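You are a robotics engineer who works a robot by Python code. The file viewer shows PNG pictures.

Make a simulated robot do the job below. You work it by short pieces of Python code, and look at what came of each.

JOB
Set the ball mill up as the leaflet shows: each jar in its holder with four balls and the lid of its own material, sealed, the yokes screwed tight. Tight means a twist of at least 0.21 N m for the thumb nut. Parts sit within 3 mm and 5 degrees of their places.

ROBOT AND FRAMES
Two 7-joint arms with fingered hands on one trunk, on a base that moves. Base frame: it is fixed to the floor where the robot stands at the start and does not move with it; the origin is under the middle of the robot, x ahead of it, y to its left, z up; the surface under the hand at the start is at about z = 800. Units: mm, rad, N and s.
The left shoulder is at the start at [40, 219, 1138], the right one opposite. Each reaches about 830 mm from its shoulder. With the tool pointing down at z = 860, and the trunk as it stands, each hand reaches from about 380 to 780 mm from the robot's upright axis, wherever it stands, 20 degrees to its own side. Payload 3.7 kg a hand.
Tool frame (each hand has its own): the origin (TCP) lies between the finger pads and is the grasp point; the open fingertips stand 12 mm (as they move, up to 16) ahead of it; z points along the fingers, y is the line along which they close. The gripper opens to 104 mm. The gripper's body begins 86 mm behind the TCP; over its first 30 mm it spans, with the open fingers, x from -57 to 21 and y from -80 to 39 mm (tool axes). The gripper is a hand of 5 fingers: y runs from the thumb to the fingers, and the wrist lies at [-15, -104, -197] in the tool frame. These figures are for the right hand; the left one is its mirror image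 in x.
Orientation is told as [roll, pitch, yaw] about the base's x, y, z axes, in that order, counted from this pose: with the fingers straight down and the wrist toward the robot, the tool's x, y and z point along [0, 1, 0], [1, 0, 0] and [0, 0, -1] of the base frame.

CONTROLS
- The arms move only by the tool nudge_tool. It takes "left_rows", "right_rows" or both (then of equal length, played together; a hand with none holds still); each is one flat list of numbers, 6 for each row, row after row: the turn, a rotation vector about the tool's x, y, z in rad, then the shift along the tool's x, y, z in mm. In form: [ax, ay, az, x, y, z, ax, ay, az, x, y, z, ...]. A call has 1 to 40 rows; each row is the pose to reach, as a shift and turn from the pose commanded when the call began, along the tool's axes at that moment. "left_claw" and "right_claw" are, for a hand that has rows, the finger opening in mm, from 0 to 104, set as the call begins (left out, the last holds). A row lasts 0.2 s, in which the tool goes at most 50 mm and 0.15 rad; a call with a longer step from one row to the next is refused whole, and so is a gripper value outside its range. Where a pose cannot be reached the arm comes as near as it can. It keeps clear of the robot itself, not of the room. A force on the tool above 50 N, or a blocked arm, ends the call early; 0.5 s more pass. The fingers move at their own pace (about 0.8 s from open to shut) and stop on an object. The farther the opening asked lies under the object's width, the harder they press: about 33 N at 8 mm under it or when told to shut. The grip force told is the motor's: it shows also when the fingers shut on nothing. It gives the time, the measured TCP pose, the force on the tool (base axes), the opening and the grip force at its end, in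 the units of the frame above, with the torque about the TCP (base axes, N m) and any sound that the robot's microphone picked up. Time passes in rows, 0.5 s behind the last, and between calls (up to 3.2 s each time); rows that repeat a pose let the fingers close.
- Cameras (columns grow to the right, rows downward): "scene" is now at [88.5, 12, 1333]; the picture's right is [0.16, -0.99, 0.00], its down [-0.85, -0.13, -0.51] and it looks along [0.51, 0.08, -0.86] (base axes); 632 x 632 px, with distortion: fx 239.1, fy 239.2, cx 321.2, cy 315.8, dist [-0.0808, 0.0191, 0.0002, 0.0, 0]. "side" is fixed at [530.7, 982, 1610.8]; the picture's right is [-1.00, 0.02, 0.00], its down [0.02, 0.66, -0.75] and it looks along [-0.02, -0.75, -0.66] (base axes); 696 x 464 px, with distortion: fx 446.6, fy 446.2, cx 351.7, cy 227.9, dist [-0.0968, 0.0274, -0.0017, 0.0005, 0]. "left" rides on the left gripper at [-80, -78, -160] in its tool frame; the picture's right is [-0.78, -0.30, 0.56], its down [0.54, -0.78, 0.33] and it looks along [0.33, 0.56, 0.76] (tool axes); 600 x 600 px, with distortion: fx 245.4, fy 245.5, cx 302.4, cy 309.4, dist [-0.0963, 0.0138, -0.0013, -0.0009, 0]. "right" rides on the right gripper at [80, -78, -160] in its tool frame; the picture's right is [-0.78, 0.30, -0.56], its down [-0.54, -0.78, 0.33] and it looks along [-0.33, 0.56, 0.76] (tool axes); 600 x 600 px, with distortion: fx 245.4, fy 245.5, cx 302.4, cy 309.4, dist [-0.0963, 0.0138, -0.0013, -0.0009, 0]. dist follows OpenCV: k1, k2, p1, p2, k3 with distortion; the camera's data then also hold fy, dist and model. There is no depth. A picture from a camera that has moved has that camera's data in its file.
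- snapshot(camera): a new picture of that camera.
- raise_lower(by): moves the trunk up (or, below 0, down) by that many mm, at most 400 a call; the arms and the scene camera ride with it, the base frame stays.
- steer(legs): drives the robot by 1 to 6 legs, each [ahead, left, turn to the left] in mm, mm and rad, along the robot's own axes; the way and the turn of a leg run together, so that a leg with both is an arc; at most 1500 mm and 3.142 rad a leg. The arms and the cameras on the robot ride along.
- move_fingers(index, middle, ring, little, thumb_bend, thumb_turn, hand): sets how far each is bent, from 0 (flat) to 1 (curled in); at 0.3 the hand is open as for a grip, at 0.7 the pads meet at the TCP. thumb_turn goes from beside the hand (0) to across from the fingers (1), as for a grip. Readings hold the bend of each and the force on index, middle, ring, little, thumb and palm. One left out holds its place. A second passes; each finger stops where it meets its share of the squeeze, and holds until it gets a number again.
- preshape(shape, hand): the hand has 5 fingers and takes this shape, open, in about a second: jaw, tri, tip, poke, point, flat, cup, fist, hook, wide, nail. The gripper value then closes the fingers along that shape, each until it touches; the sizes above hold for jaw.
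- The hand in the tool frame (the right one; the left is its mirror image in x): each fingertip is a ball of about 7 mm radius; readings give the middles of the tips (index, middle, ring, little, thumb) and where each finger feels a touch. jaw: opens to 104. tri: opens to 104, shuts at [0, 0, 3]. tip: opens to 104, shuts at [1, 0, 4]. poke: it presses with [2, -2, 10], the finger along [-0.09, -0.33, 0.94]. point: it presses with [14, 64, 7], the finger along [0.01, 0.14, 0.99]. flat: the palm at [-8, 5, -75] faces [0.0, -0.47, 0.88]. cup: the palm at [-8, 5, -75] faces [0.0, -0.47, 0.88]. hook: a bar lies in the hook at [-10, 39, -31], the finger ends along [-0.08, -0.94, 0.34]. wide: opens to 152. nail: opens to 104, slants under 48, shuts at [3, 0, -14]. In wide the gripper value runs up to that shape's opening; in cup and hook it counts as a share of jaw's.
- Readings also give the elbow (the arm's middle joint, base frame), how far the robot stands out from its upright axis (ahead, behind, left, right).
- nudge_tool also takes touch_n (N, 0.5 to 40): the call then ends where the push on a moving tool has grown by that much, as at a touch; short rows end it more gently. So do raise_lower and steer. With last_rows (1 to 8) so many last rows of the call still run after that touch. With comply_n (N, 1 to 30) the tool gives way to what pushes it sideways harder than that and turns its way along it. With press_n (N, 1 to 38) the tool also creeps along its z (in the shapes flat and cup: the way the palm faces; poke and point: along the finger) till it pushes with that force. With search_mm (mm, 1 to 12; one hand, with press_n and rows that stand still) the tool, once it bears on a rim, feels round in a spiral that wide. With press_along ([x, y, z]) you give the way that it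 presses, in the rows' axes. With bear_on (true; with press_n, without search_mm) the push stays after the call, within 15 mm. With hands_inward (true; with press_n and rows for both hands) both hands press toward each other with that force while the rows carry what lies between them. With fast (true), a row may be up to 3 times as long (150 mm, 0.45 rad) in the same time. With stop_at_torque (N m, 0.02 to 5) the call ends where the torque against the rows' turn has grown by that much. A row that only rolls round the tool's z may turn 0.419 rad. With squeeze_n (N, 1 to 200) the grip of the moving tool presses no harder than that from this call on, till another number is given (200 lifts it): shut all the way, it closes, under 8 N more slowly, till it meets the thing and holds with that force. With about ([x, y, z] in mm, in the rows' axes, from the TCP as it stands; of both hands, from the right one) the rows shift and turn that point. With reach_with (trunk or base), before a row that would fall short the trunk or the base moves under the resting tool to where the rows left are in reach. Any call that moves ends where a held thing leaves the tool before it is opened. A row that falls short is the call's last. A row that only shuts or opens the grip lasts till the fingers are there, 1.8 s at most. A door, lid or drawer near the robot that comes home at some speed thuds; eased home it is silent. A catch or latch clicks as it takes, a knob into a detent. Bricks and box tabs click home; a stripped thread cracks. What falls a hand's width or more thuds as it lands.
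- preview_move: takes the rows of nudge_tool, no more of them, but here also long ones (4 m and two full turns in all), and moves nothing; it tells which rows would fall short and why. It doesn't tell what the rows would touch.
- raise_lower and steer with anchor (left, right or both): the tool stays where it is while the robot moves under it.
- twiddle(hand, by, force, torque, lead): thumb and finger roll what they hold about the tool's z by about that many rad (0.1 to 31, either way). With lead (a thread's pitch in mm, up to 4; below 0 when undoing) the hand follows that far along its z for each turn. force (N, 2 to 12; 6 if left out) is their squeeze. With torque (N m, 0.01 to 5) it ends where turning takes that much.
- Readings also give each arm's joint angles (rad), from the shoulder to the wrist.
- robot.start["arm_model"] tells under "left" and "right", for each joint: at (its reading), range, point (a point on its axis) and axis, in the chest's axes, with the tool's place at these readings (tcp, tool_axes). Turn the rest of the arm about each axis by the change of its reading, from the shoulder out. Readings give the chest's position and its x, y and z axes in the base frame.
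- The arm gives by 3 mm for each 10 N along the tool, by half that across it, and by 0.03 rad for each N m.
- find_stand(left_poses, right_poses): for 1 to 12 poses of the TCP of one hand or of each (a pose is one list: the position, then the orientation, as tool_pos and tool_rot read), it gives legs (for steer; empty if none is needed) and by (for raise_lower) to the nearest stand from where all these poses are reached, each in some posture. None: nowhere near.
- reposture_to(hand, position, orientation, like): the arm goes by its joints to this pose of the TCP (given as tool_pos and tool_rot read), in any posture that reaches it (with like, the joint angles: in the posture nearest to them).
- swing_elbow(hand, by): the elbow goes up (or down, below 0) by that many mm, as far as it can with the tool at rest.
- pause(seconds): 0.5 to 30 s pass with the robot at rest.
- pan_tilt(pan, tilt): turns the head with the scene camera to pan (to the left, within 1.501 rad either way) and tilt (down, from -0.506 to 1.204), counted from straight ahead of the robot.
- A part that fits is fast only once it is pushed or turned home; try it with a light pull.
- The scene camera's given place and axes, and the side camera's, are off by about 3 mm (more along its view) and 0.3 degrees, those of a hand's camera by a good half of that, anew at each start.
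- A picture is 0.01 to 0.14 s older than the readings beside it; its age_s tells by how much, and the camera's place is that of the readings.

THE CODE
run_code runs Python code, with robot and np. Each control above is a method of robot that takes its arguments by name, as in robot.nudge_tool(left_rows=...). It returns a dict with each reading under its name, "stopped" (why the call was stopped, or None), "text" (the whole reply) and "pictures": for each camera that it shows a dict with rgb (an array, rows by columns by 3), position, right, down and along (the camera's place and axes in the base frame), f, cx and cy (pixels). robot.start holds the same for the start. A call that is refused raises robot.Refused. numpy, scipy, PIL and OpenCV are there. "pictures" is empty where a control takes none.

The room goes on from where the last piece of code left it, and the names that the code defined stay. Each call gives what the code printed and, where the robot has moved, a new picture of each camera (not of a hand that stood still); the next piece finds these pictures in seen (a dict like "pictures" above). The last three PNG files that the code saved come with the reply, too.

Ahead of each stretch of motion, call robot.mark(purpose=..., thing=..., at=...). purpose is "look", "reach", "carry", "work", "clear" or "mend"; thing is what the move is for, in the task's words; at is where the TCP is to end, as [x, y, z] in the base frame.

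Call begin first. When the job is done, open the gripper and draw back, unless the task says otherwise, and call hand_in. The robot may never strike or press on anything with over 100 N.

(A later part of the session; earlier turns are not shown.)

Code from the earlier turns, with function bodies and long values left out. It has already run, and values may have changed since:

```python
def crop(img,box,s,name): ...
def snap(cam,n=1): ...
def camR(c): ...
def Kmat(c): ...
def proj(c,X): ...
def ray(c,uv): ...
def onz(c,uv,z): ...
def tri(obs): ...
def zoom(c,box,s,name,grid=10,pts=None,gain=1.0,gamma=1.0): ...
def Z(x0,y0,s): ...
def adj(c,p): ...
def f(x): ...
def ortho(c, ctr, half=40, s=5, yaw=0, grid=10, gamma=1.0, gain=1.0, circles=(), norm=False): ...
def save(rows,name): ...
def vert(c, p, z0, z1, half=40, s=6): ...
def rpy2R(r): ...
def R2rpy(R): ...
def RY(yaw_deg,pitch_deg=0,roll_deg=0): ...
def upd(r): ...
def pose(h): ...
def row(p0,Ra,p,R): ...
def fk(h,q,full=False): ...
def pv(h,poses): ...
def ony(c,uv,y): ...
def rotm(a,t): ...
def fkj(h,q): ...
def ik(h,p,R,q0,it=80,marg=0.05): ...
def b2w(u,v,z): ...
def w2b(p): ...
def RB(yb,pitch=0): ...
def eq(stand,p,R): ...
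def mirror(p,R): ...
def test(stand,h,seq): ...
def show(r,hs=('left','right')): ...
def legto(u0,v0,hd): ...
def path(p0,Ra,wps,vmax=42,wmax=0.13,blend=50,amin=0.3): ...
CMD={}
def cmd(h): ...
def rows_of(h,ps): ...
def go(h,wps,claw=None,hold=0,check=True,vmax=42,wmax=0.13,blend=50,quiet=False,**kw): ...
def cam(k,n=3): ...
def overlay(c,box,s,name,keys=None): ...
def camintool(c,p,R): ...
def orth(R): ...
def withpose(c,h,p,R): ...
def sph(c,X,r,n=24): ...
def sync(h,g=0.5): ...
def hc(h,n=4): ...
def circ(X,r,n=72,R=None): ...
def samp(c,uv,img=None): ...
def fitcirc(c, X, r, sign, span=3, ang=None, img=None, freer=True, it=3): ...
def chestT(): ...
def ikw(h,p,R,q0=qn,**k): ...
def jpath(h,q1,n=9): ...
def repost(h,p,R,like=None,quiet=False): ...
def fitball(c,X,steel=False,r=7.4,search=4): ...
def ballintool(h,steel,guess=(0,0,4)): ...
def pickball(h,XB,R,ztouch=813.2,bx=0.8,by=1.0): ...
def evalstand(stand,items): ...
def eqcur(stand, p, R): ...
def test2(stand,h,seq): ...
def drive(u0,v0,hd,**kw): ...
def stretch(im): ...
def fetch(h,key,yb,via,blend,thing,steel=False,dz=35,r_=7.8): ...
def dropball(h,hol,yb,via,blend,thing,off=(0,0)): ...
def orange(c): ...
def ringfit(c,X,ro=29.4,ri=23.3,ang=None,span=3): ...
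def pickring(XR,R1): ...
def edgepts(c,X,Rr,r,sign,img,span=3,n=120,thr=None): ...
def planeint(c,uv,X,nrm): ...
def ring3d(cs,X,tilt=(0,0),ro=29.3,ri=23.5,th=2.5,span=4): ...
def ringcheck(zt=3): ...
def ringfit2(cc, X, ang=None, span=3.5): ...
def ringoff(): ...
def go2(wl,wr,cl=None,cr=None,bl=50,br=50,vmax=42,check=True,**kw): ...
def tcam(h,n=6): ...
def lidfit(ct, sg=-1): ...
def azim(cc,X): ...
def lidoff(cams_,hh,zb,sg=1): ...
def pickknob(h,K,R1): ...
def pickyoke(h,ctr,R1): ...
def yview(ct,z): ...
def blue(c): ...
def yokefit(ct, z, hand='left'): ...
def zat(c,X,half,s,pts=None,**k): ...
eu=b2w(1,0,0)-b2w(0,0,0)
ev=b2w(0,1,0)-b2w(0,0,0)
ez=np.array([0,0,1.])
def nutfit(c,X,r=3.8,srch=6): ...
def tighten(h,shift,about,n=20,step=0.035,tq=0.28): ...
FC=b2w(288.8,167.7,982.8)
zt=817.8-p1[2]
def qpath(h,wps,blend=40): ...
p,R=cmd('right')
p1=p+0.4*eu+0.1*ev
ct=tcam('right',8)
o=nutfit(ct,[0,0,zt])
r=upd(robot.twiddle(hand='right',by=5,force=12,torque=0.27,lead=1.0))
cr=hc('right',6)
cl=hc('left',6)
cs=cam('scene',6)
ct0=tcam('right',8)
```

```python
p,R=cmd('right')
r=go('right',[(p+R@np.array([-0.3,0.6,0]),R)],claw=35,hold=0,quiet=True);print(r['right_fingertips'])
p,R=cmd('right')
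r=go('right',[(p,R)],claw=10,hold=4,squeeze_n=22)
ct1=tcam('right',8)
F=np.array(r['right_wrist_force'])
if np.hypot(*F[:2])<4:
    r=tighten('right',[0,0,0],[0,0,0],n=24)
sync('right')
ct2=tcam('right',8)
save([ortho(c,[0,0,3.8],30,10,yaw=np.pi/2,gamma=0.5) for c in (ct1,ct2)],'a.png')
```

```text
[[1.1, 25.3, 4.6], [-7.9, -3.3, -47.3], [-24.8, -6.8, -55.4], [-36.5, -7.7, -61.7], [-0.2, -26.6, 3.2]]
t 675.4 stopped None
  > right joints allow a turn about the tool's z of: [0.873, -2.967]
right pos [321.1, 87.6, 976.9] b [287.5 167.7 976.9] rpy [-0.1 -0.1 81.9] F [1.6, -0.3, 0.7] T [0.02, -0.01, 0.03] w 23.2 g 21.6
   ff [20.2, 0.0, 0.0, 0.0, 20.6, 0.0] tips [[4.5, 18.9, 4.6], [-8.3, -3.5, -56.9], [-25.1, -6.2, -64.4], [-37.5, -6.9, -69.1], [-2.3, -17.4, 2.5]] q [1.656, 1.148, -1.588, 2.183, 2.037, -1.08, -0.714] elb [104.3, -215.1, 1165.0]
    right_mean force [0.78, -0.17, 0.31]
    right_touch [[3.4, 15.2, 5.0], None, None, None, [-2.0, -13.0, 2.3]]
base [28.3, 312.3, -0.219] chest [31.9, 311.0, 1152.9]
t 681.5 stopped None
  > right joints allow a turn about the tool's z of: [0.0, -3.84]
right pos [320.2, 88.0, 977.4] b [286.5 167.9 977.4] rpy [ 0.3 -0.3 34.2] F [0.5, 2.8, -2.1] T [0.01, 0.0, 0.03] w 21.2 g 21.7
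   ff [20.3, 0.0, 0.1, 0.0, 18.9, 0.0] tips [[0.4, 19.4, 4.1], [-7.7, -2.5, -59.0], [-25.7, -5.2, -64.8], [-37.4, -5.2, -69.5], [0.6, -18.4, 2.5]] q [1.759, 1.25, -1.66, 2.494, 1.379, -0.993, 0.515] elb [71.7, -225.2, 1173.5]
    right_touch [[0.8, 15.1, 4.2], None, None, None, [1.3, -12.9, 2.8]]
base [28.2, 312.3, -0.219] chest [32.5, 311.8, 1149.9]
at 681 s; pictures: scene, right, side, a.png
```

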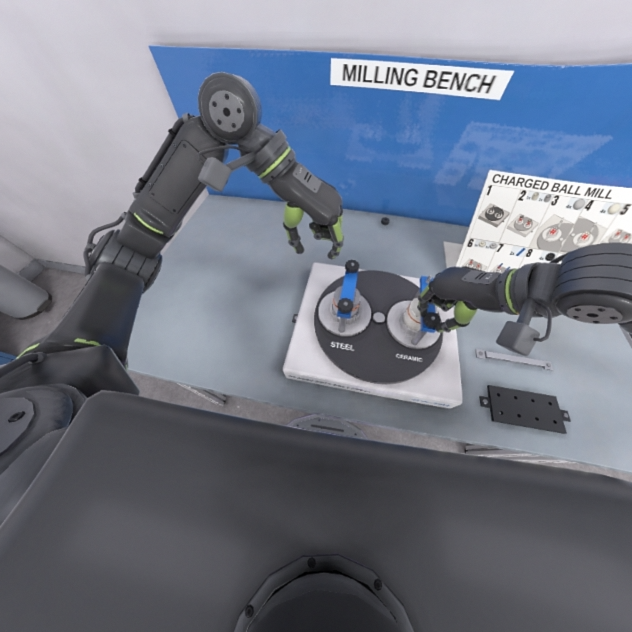

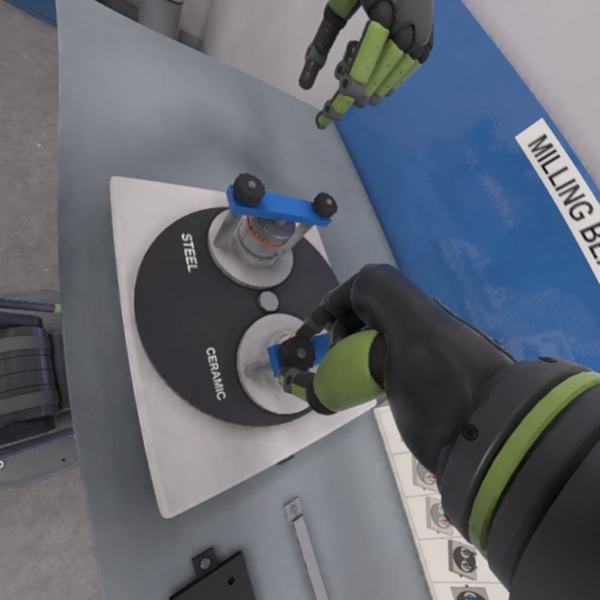

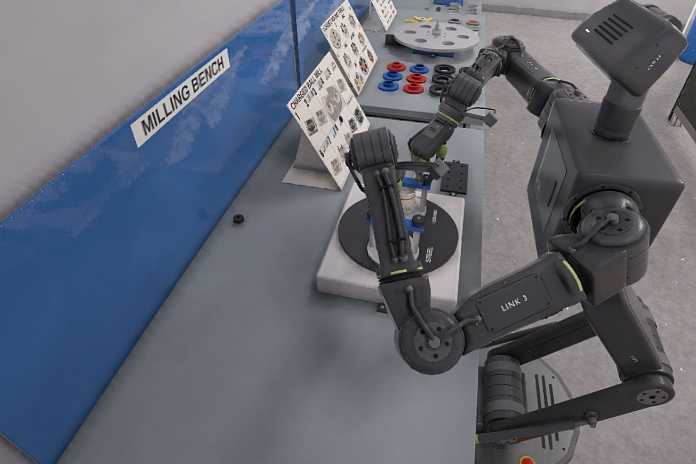

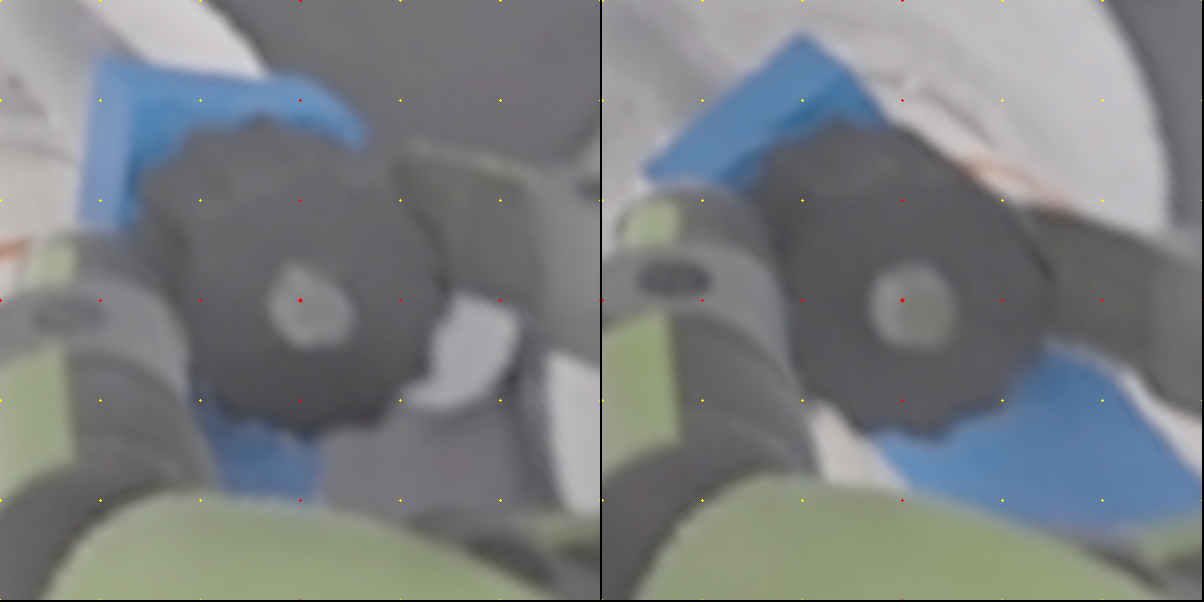

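```python
p,R=cmd('right')
r=go('right',[(p,R)],claw=37,hold=0,quiet=True);print(r['right_fingertips'],r['right_wrist_force'])
r=go('right',[(p+0.6*eu,RB(102))],hold=1,wmax=0.13)
sync('right')
ct0=tcam('right',8);save([ortho(ct0,[0,0,980.5-cmd('right')[0][2]],30,10,yaw=np.pi/2,gamma=0.5)],'b.png')
```

```text
[[-1.2, 25.8, 4.3], [-8.4, -4.4, -48.2], [-25.0, -7.3, -54.6], [-36.7, -7.6, -62.8], [0.4, -26.2, 2.9]] [-0.2, 0.5, 0.2]
t 685.8 stopped None
  > right joints allow a turn about the tool's z of: [0.873, -2.793]
right pos [321.4, 86.2, 978.6] b [288.1 166.4 978.6] rpy [-0.3  0.3 86.7] F [1.1, 1.1, 1.1] T [0.04, 0.03, -0.01] w 36.7 g 0.0
   ff [0.0, 0.0, 0.0, 0.0, 0.0, 0.1] tips [[-1.2, 25.8, 4.3], [-8.4, -4.4, -48.2], [-25.0, -7.3, -54.6], [-36.7, -7.6, -62.8], [0.4, -26.2, 2.9]] q [1.642, 1.122, -1.573, 2.152, 2.066, -1.127, -0.796] elb [113.3, -214.8, 1166.3]
base [28.2, 312.3, -0.219] chest [32.8, 310.6, 1154.7]
sync [-0.  -1.2  1. ] [-0.42 -0.3  -0.28]
at 686 s; pictures: scene, right, side, b.png
```

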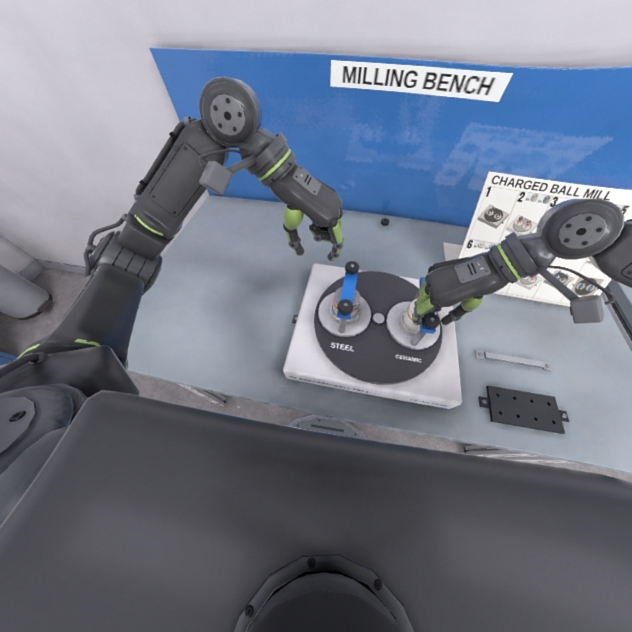

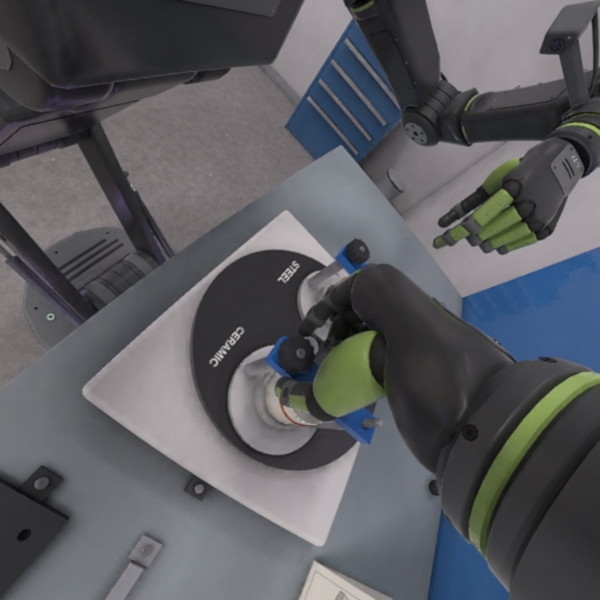

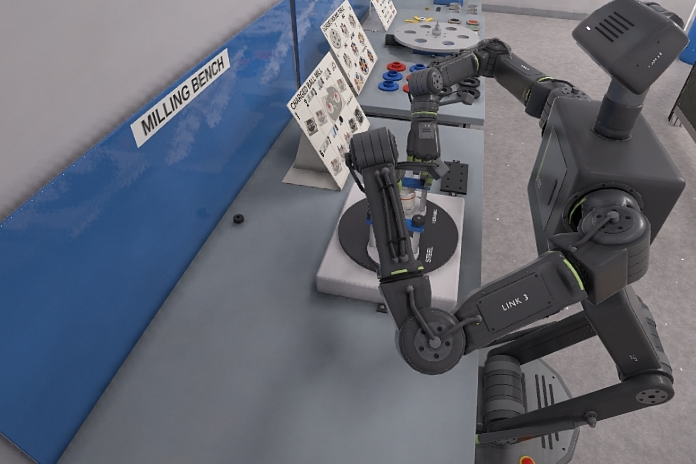

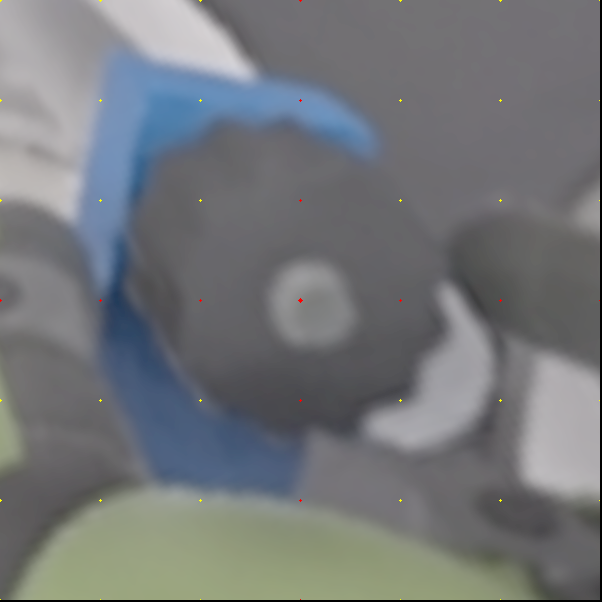

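```python
cl0=hc('left',8);cs0=cam('scene',8)
r=upd(robot.twiddle(hand='right',by=3,force=12,torque=0.27,lead=1.5));CMD.pop('right',None);show(r,('right',))
sync('right')
ct1=tcam('right',8);save([ortho(c,[0,0,2.5],30,10,yaw=np.pi/2,gamma=0.5) for c in (ct0,ct1)],'b.png')
```

```text
t 711.8 stopped the twist at the wrist rose to the torque asked for
  > fingers rolled: 2.251
  > strokes: 5
  > stopped: the twist at the wrist rose to the torque asked for
right pos [320.2, 86.5, 976.7] b [286.9 166.4 976.7] rpy [ 0.2  0.1 95.6] F [0.2, -0.3, -0.2] T [0.02, -0.04, -0.01] w 32.2 g 0.0
   ff [0.1, 0.1, 0.0, 0.1, 0.0, 0.0] tips [[-0.6, 22.0, 4.0], [-8.5, -4.4, -46.6], [-25.0, -7.3, -56.0], [-36.7, -7.6, -62.8], [-0.4, -23.3, 2.2]] q [1.545, 1.073, -1.463, 2.103, 2.105, -1.241, -0.927] elb [125.8, -211.3, 1152.8]
    right_mean force [0.07, 0.07, 0.06]
base [28.2, 312.3, -0.219] chest [32.9, 310.6, 1154.7]
at 712 s; pictures: scene, right, side, b.png
```

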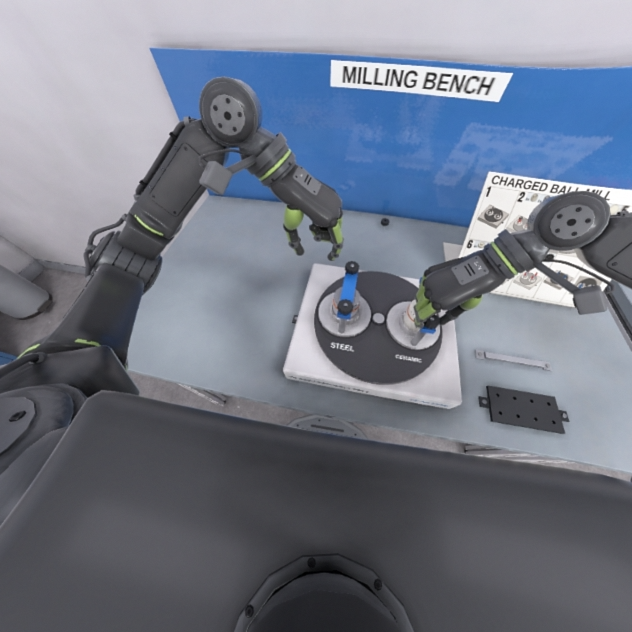

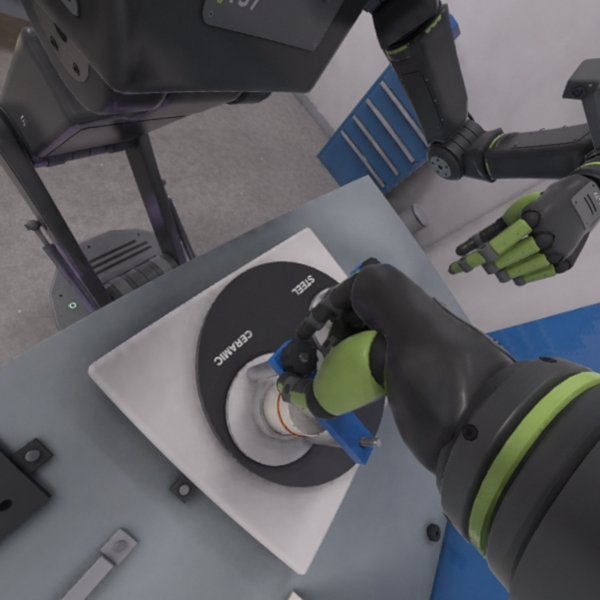

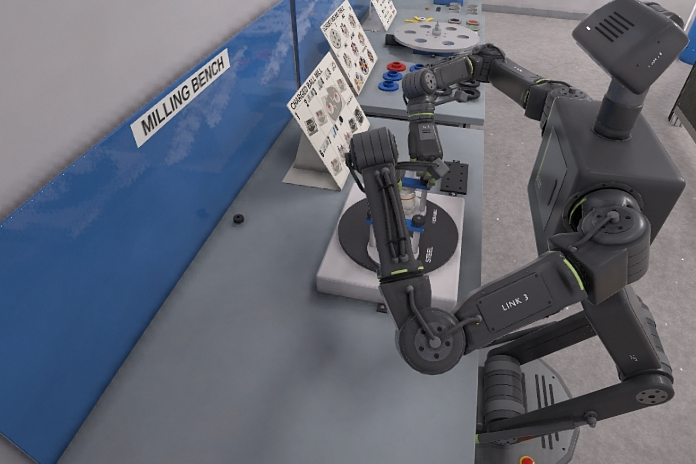

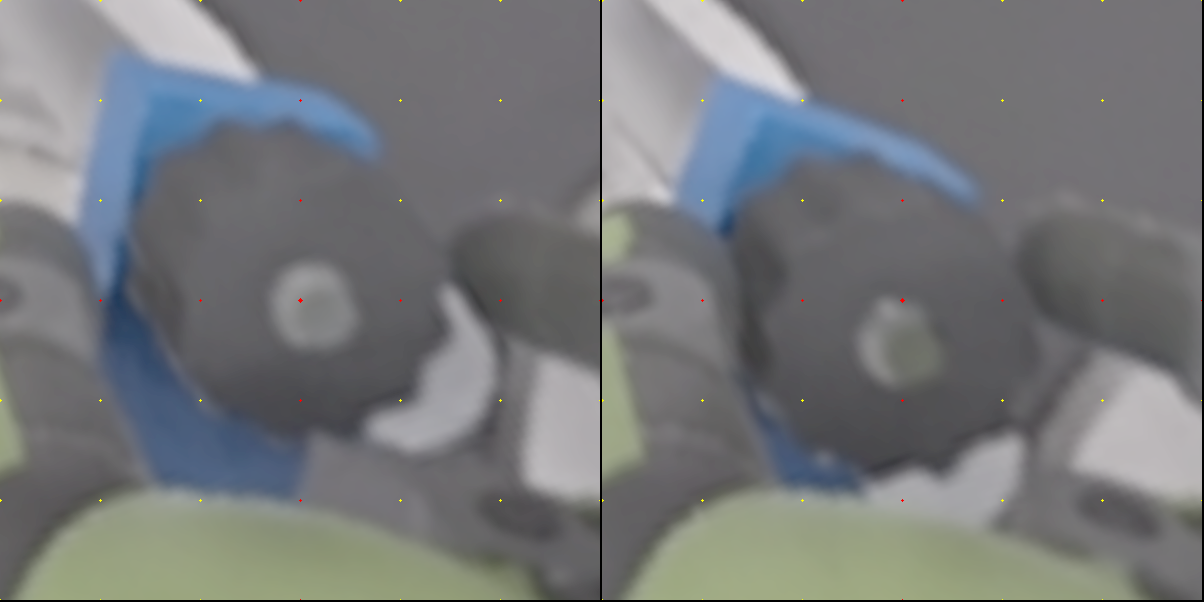

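```python
p,R=cmd('right')
r=go('right',[(p+R@np.array([-3.0,-0.7,0]),R)],hold=0,quiet=True)
p,R=cmd('right')
r=go('right',[(p,R)],claw=10,hold=4,squeeze_n=22)
ct1=tcam('right',8)
F=np.array(r['right_wrist_force'])
if np.hypot(*F[:2])<4.5:
    r=tighten('right',[0,0,0],[0,0,0],n=24)
sync('right')
ct2=tcam('right',8)
save([ortho(c,[0,0,3.8],30,10,yaw=np.pi/2,gamma=0.5) for c in (ct1,ct2)],'a.png')
```

```text
t 714.2 stopped None
  > right joints allow a turn about the tool's z of: [1.047, -2.618]
right pos [319.5, 83.9, 976.8] b [286.9 163.7 976.8] rpy [ 0.5  0.1 95.7] F [-8.0, -6.4, 0.5] T [0.0, 0.01, -0.01] w 26.7 g 22.5
   ff [12.4, 0.0, 0.0, 0.0, 14.3, 0.0] tips [[13.9, 7.0, 1.4], [-8.4, -3.4, -58.2], [-24.8, -7.8, -64.1], [-36.3, -6.9, -70.6], [2.1, -15.3, 2.1]] q [1.541, 1.072, -1.463, 2.091, 2.107, -1.25, -0.934] elb [127.3, -210.9, 1149.4]
    right_mean force [-1.27, -1.48, -0.03]
    right_touch [[9.6, 5.6, 0.8], None, None, None, [1.2, -10.3, 2.5]]
base [28.2, 312.2, -0.219] chest [30.6, 310.5, 1153.4]
sync [-3.  -3.4 -0.6] [-0.14  0.29  0.  ]
at 714 s; pictures: scene, right, side, a.png
```

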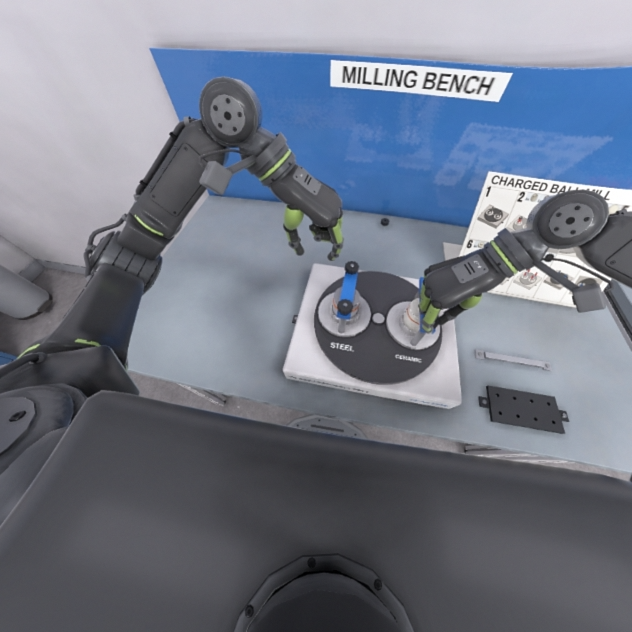

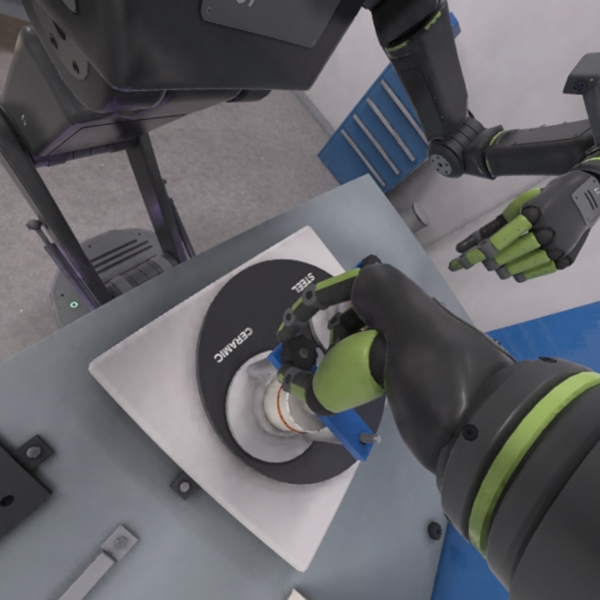

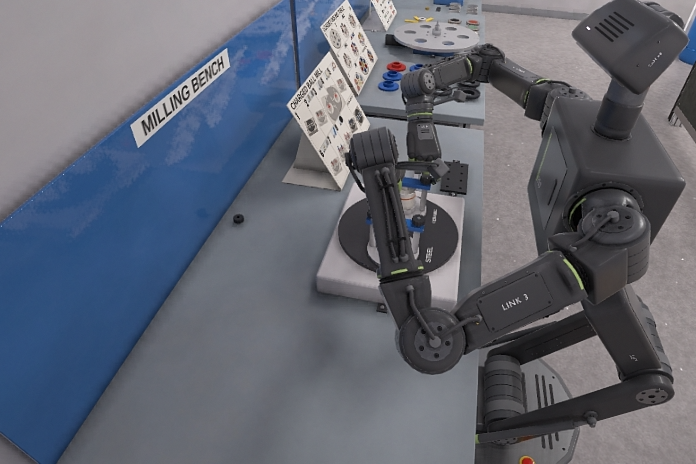

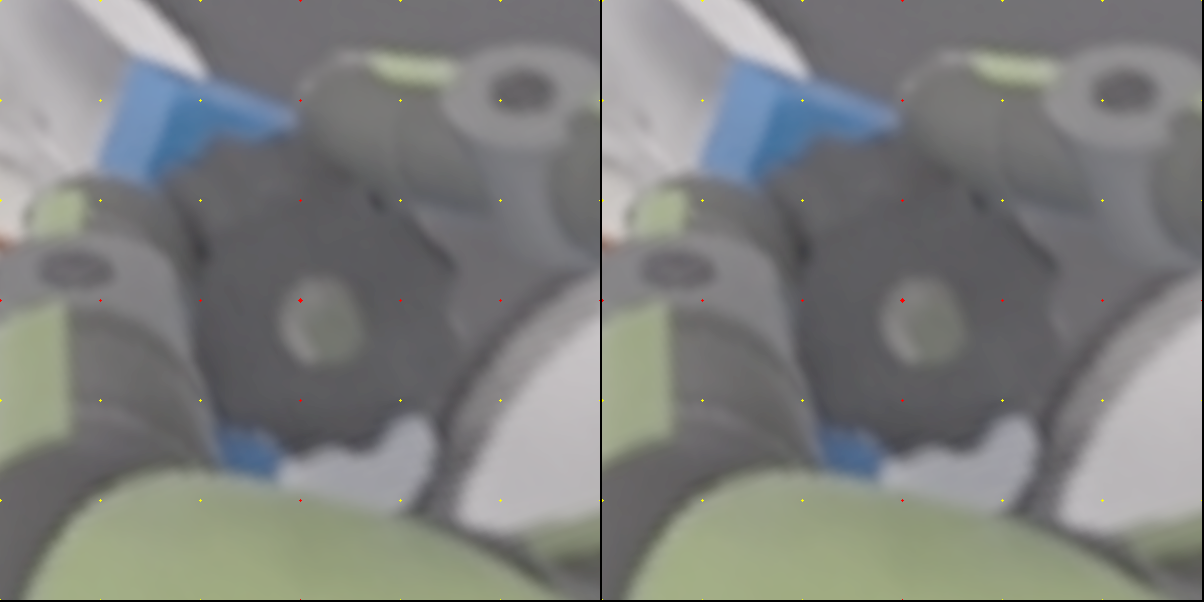

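```python
robot.mark(purpose="mend",thing="pinch on the third thumb nut",at=[float(v) for v in FC-6*ez])
p,R=cmd('right')
r=go('right',[(p,R)],claw=35,hold=1)
CMD.pop('right',None);sync('right')
ct1=tcam('right',8)
save([ortho(c,[0,0,3.8],30,10,yaw=np.pi/2,gamma=0.5) for c in (ct2,ct1)],'a.png')
```

```text
t 716.4 stopped None
  > right joints allow a turn about the tool's z of: [1.047, -2.793]
right pos [320.5, 85.1, 975.6] b [287.6 165.2 975.6] rpy [ 0.8  0.1 95.9] F [0.1, 0.3, -0.1] T [0.02, 0.03, 0.0] w 36.6 g 0.0
   ff [0.0, 0.0, 0.0, 0.0, 0.0, 0.1] tips [[-0.5, 25.1, 4.1], [-8.3, -4.3, -46.4], [-24.9, -6.5, -54.4], [-36.5, -8.0, -61.8], [0.0, -26.4, 2.8]] q [1.539, 1.072, -1.463, 2.089, 2.11, -1.251, -0.937] elb [130.2, -209.1, 1151.5]
    right_mean force [-8.33, 0.12, 0.0]
base [28.2, 312.3, -0.219] chest [33.0, 311.4, 1154.1]
at 716 s; pictures: scene, right, side, a.png
```

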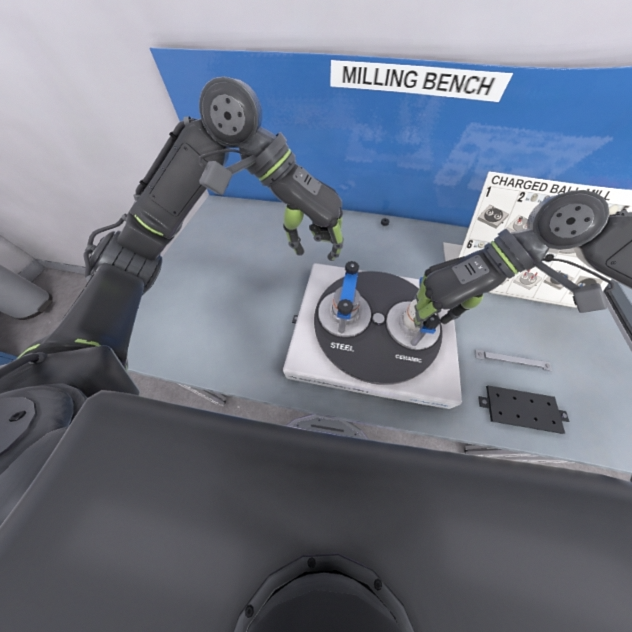

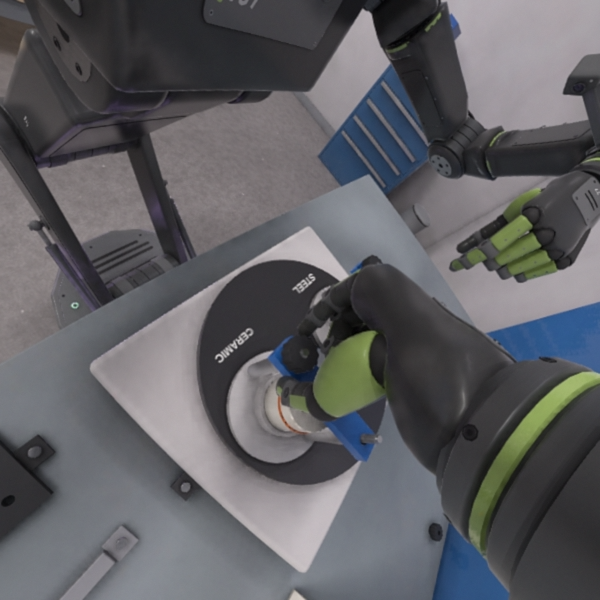

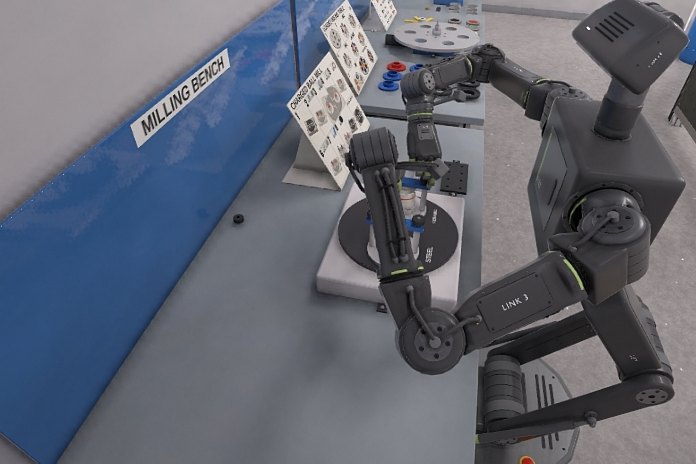

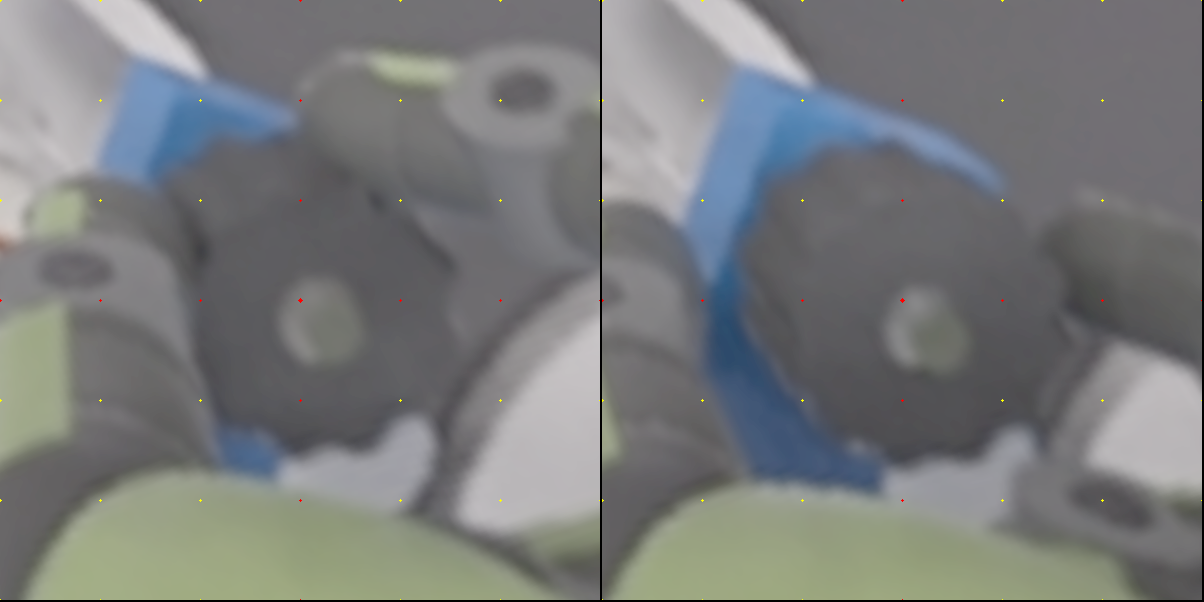

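```python
p,R=cmd('right')
r=go('right',[(p+R@np.array([-2.3,2.1,-1.0]),R)],hold=1,quiet=True);print(r['right_tool_pos'])
sync('right')
ct1=tcam('right',8)
save([ortho(c,[0,0,980.5-cmd('right')[0][2]],30,10,yaw=np.pi/2,gamma=0.5) for c in (ct1,)],'a.png')
```

```text
[325.1, 90.4, 978.6]
sync [2.9 2.8 1.5] [ 0.01 -0.56  0.04]
at 717 s; pictures: scene, right, side, a.png
```

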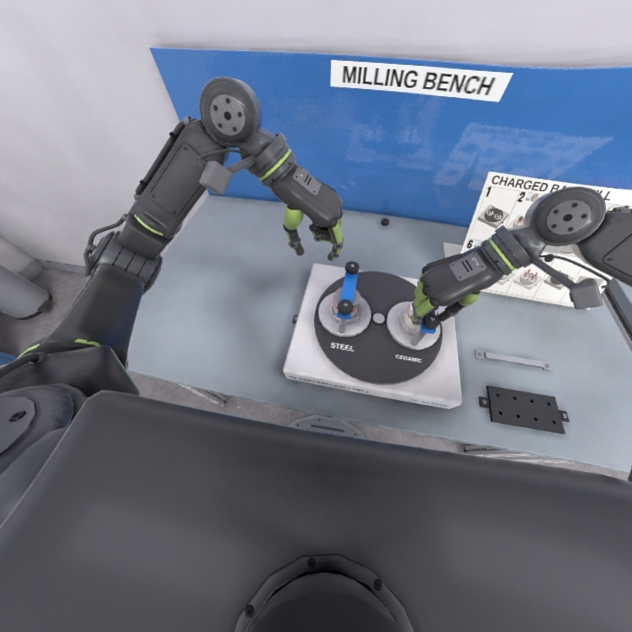

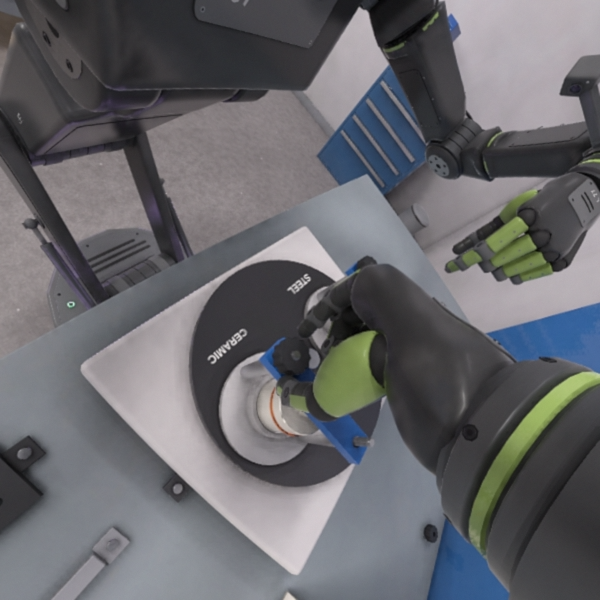

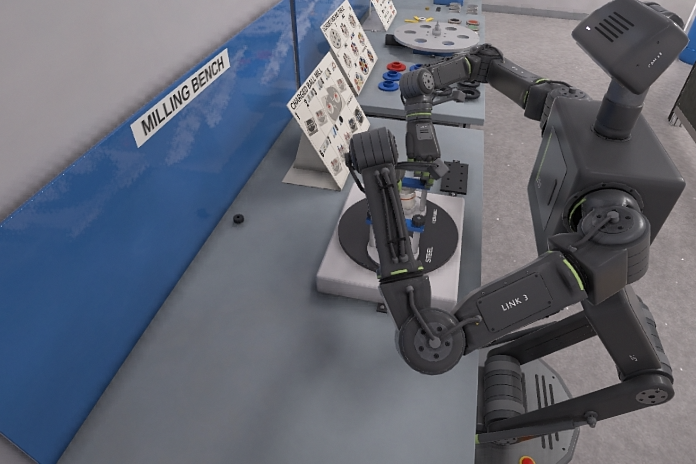

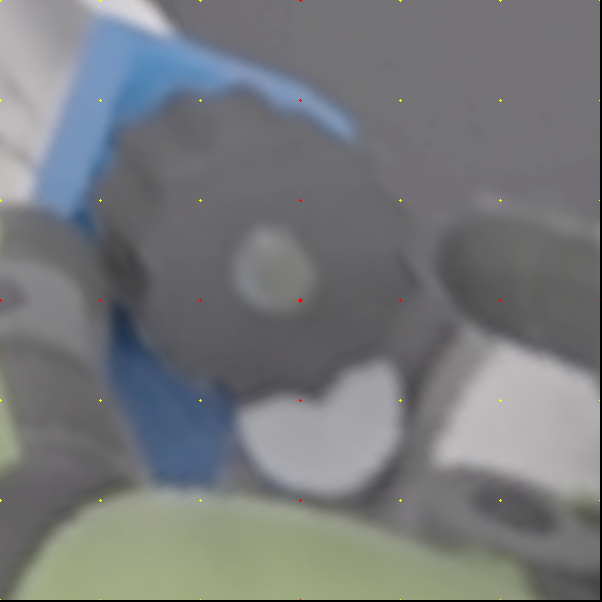

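```python
p,R=cmd('right')
r=go('right',[(p+R@np.array([2.2,-1.5,0.7]),R)],hold=1,vmax=1.0,quiet=True);print(r['right_tool_pos'])
CMD.pop('right',None);sync('right')
ct1=tcam('right',8);print(cmd('right')[0])
save([ortho(c,[0,0,980.5-cmd('right')[0][2]],30,10,yaw=np.pi/2,gamma=0.5) for c in (ct1,)],'a.png')
```

```text
[323.5, 88.0, 976.1]
[323.46748714  87.87707579 976.40732888]
at 719 s; pictures: scene, side, a.png
```

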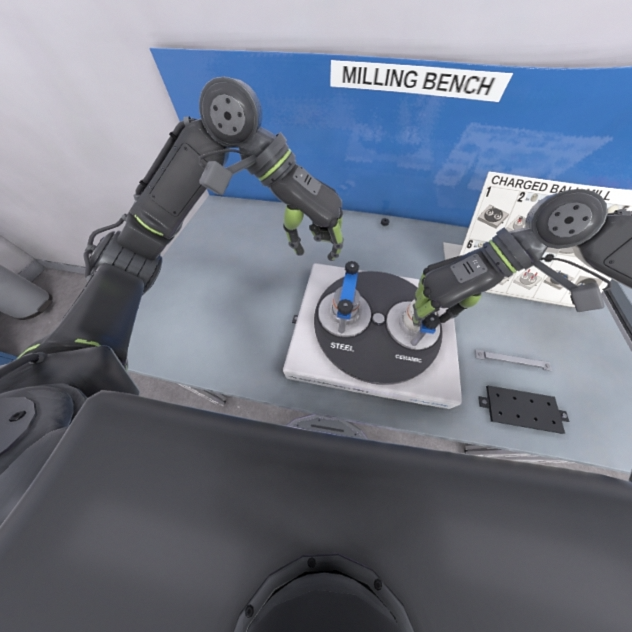

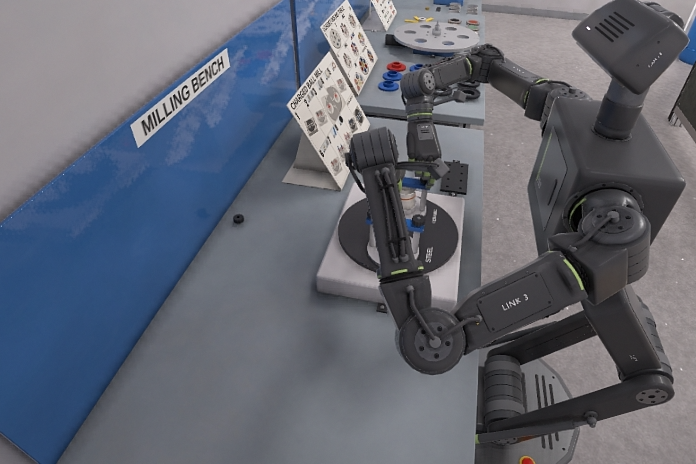

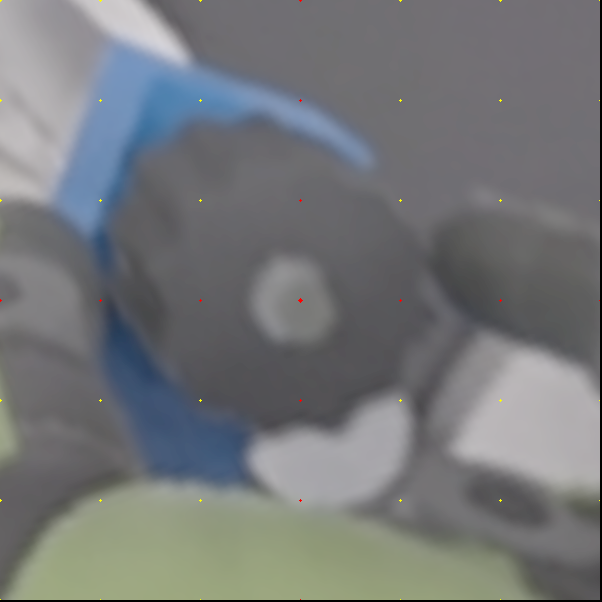

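```python
robot.mark(purpose="work",thing="thumb nut on the ceramic jar's front stud",at=[float(v) for v in FC-6*ez])
p,R=cmd('right')
r=go('right',[(p,R)],claw=10,hold=4,squeeze_n=20)
ct1=tcam('right',8)
F=np.array(r['right_wrist_force'])
if np.hypot(*F[:2])<4.5:
    r=tighten('right',[0,0,0],[0,0,0],n=26)
sync('right')
ct2=tcam('right',8)
save([ortho(c,[0,0,4],30,10,yaw=np.pi/2,gamma=0.5) for c in (ct1,ct2)],'a.png')
```

```text
t 720.4 stopped None
  > right joints allow a turn about the tool's z of: [1.047, -2.618]
right pos [323.9, 87.7, 975.7] b [290.2 168.5 975.7] rpy [ 0.2  0.2 95.7] F [1.1, -0.5, -0.2] T [-0.04, -0.02, -0.04] w 23.0 g 20.0
   ff [17.8, 0.0, 0.0, 0.0, 18.5, 0.1] tips [[-1.2, 17.8, 3.3], [-8.3, -2.7, -57.2], [-25.1, -5.4, -64.8], [-37.1, -5.9, -70.0], [1.4, -20.1, 3.4]] q [1.539, 1.063, -1.459, 2.089, 2.101, -1.244, -0.929] elb [130.7, -204.4, 1150.1]
    right_mean force [1.25, -0.64, 0.41]
    right_touch [[1.4, 13.7, 4.2], None, None, None, [-0.8, -15.0, 3.3]]
base [28.2, 312.3, -0.219] chest [33.1, 311.1, 1154.1]
t 726.7 stopped None
  > right joints allow a turn about the tool's z of: [0.175, -3.665]
right pos [320.3, 96.7, 980.2] b [284.4 176.3 980.2] rpy [ 0.4 -0.1 44. ] F [-5.9, 16.8, 2.1] T [0.01, 0.03, -0.08] w 6.3 g 0.9
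   ff [4.3, 0.0, 0.1, 0.1, 13.7, 0.1] tips [[0.8, 12.0, 3.7], [-8.8, -4.0, -49.0], [-24.7, -5.5, -56.9], [-36.9, -8.0, -63.2], [11.8, -1.7, -0.5]] q [1.609, 1.237, -1.515, 2.442, 1.499, -0.986, 0.264] elb [77.0, -225.6, 1161.2]
    right_touch [[-1.8, 7.5, 3.7], None, None, None, [6.0, -6.3, -1.4]]
base [28.3, 312.3, -0.219] chest [30.5, 315.4, 1154.3]
at 727 s; pictures: scene, right, side, a.png
```

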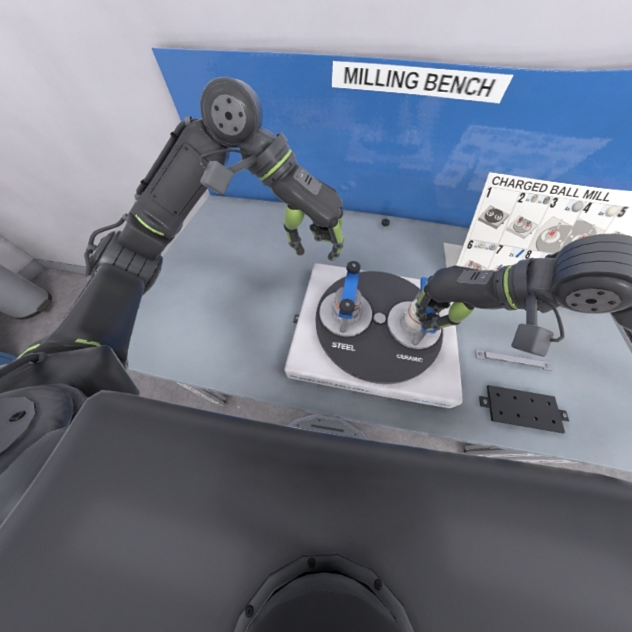

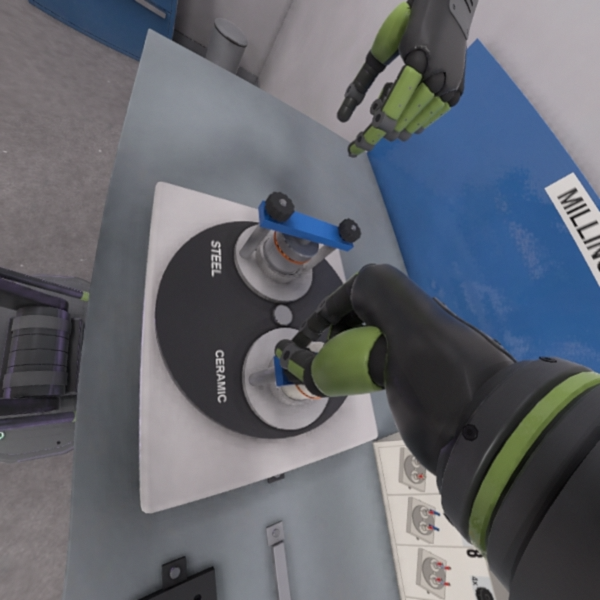

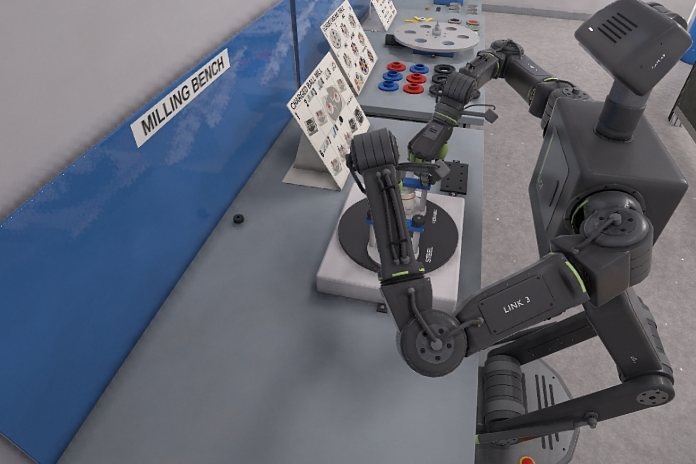

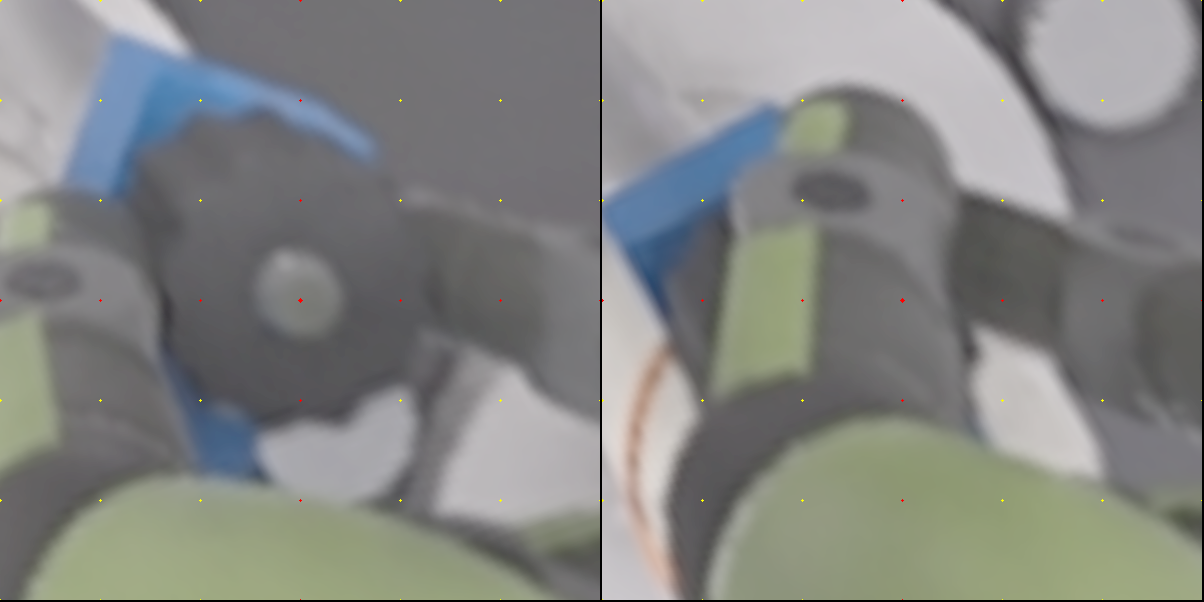

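```python
robot.mark(purpose="mend",thing="grip on the third thumb nut",at=[float(v) for v in FC-6*ez])
r=upd(robot.nudge_tool(right_rows=[0.]*12,right_claw=42.));show(r,('right',))
p0=np.array([323.3,87.7,976.3]);Rc=RY(44.0)
CMD['right']=(p0,Rc)
r=go('right',[(p0+16*ez,Rc),(p0+20*ez,RB(98))],blend=5,hold=1,quiet=True);print(r['stopped'],r['right_tool_pos'],r['right_wrist_force'])
r=upd(robot.preshape(shape='tri',hand='right'));show(r,('right',))
sync('right',1.0)
cr=hc('right',8)
save([ortho(cr,np.r_[FC[:2],980.5],30,10,yaw=np.radians(-15),gamma=0.5)],'a.png')
```

```text
t 728.8 stopped None
  > right joints allow a turn about the tool's z of: [0.175, -3.665]
right pos [318.3, 97.7, 980.2] b [282.2 176.8 980.2] rpy [ 0.9 -0.3 43.8] F [0.3, -0.4, -0.8] T [-0.02, 0.0, -0.05] w 44.1 g 0.1
   ff [0.0, 0.1, 0.1, 0.0, 0.0, 0.1] tips [[-0.1, 27.8, 3.7], [-9.2, -4.1, -47.0], [-24.7, -7.4, -55.6], [-36.1, -8.8, -62.3], [0.2, -30.7, 2.3]] q [1.609, 1.23, -1.51, 2.452, 1.494, -0.988, 0.286] elb [78.6, -223.6, 1165.6]
    right_mean force [-0.32, 4.2, 0.1]
base [28.2, 312.2, -0.219] chest [32.1, 311.0, 1154.8]
None [322.8, 89.1, 997.7] [0.3, -0.4, 0.5]
t 731.7 stopped None
right pos [322.7, 89.0, 997.6] b [288.7 169.5 997.6] rpy [-0.1  0.1 82.7] F [0.1, 0.9, -0.3] T [-0.01, 0.01, -0.02] w 94.3 g 0.1
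   ff [0.1, 0.0, 0.0, 0.0, 0.0, 0.1] tips [[9.6, 57.8, 3.1], [-9.1, 53.8, 3.8], [-24.7, -7.4, -55.6], [-36.1, -8.8, -62.3], [0.4, -58.3, 2.4]] q [1.555, 1.126, -1.401, 2.168, 2.037, -1.182, -0.67] elb [112.3, -214.3, 1154.0]
base [28.2, 312.3, -0.219] chest [32.3, 310.6, 1154.8]
sync [-0.2  1.5  1. ] [-0.06 -0.01 -0.25]
at 734 s; pictures: scene, right, side, a.png
```

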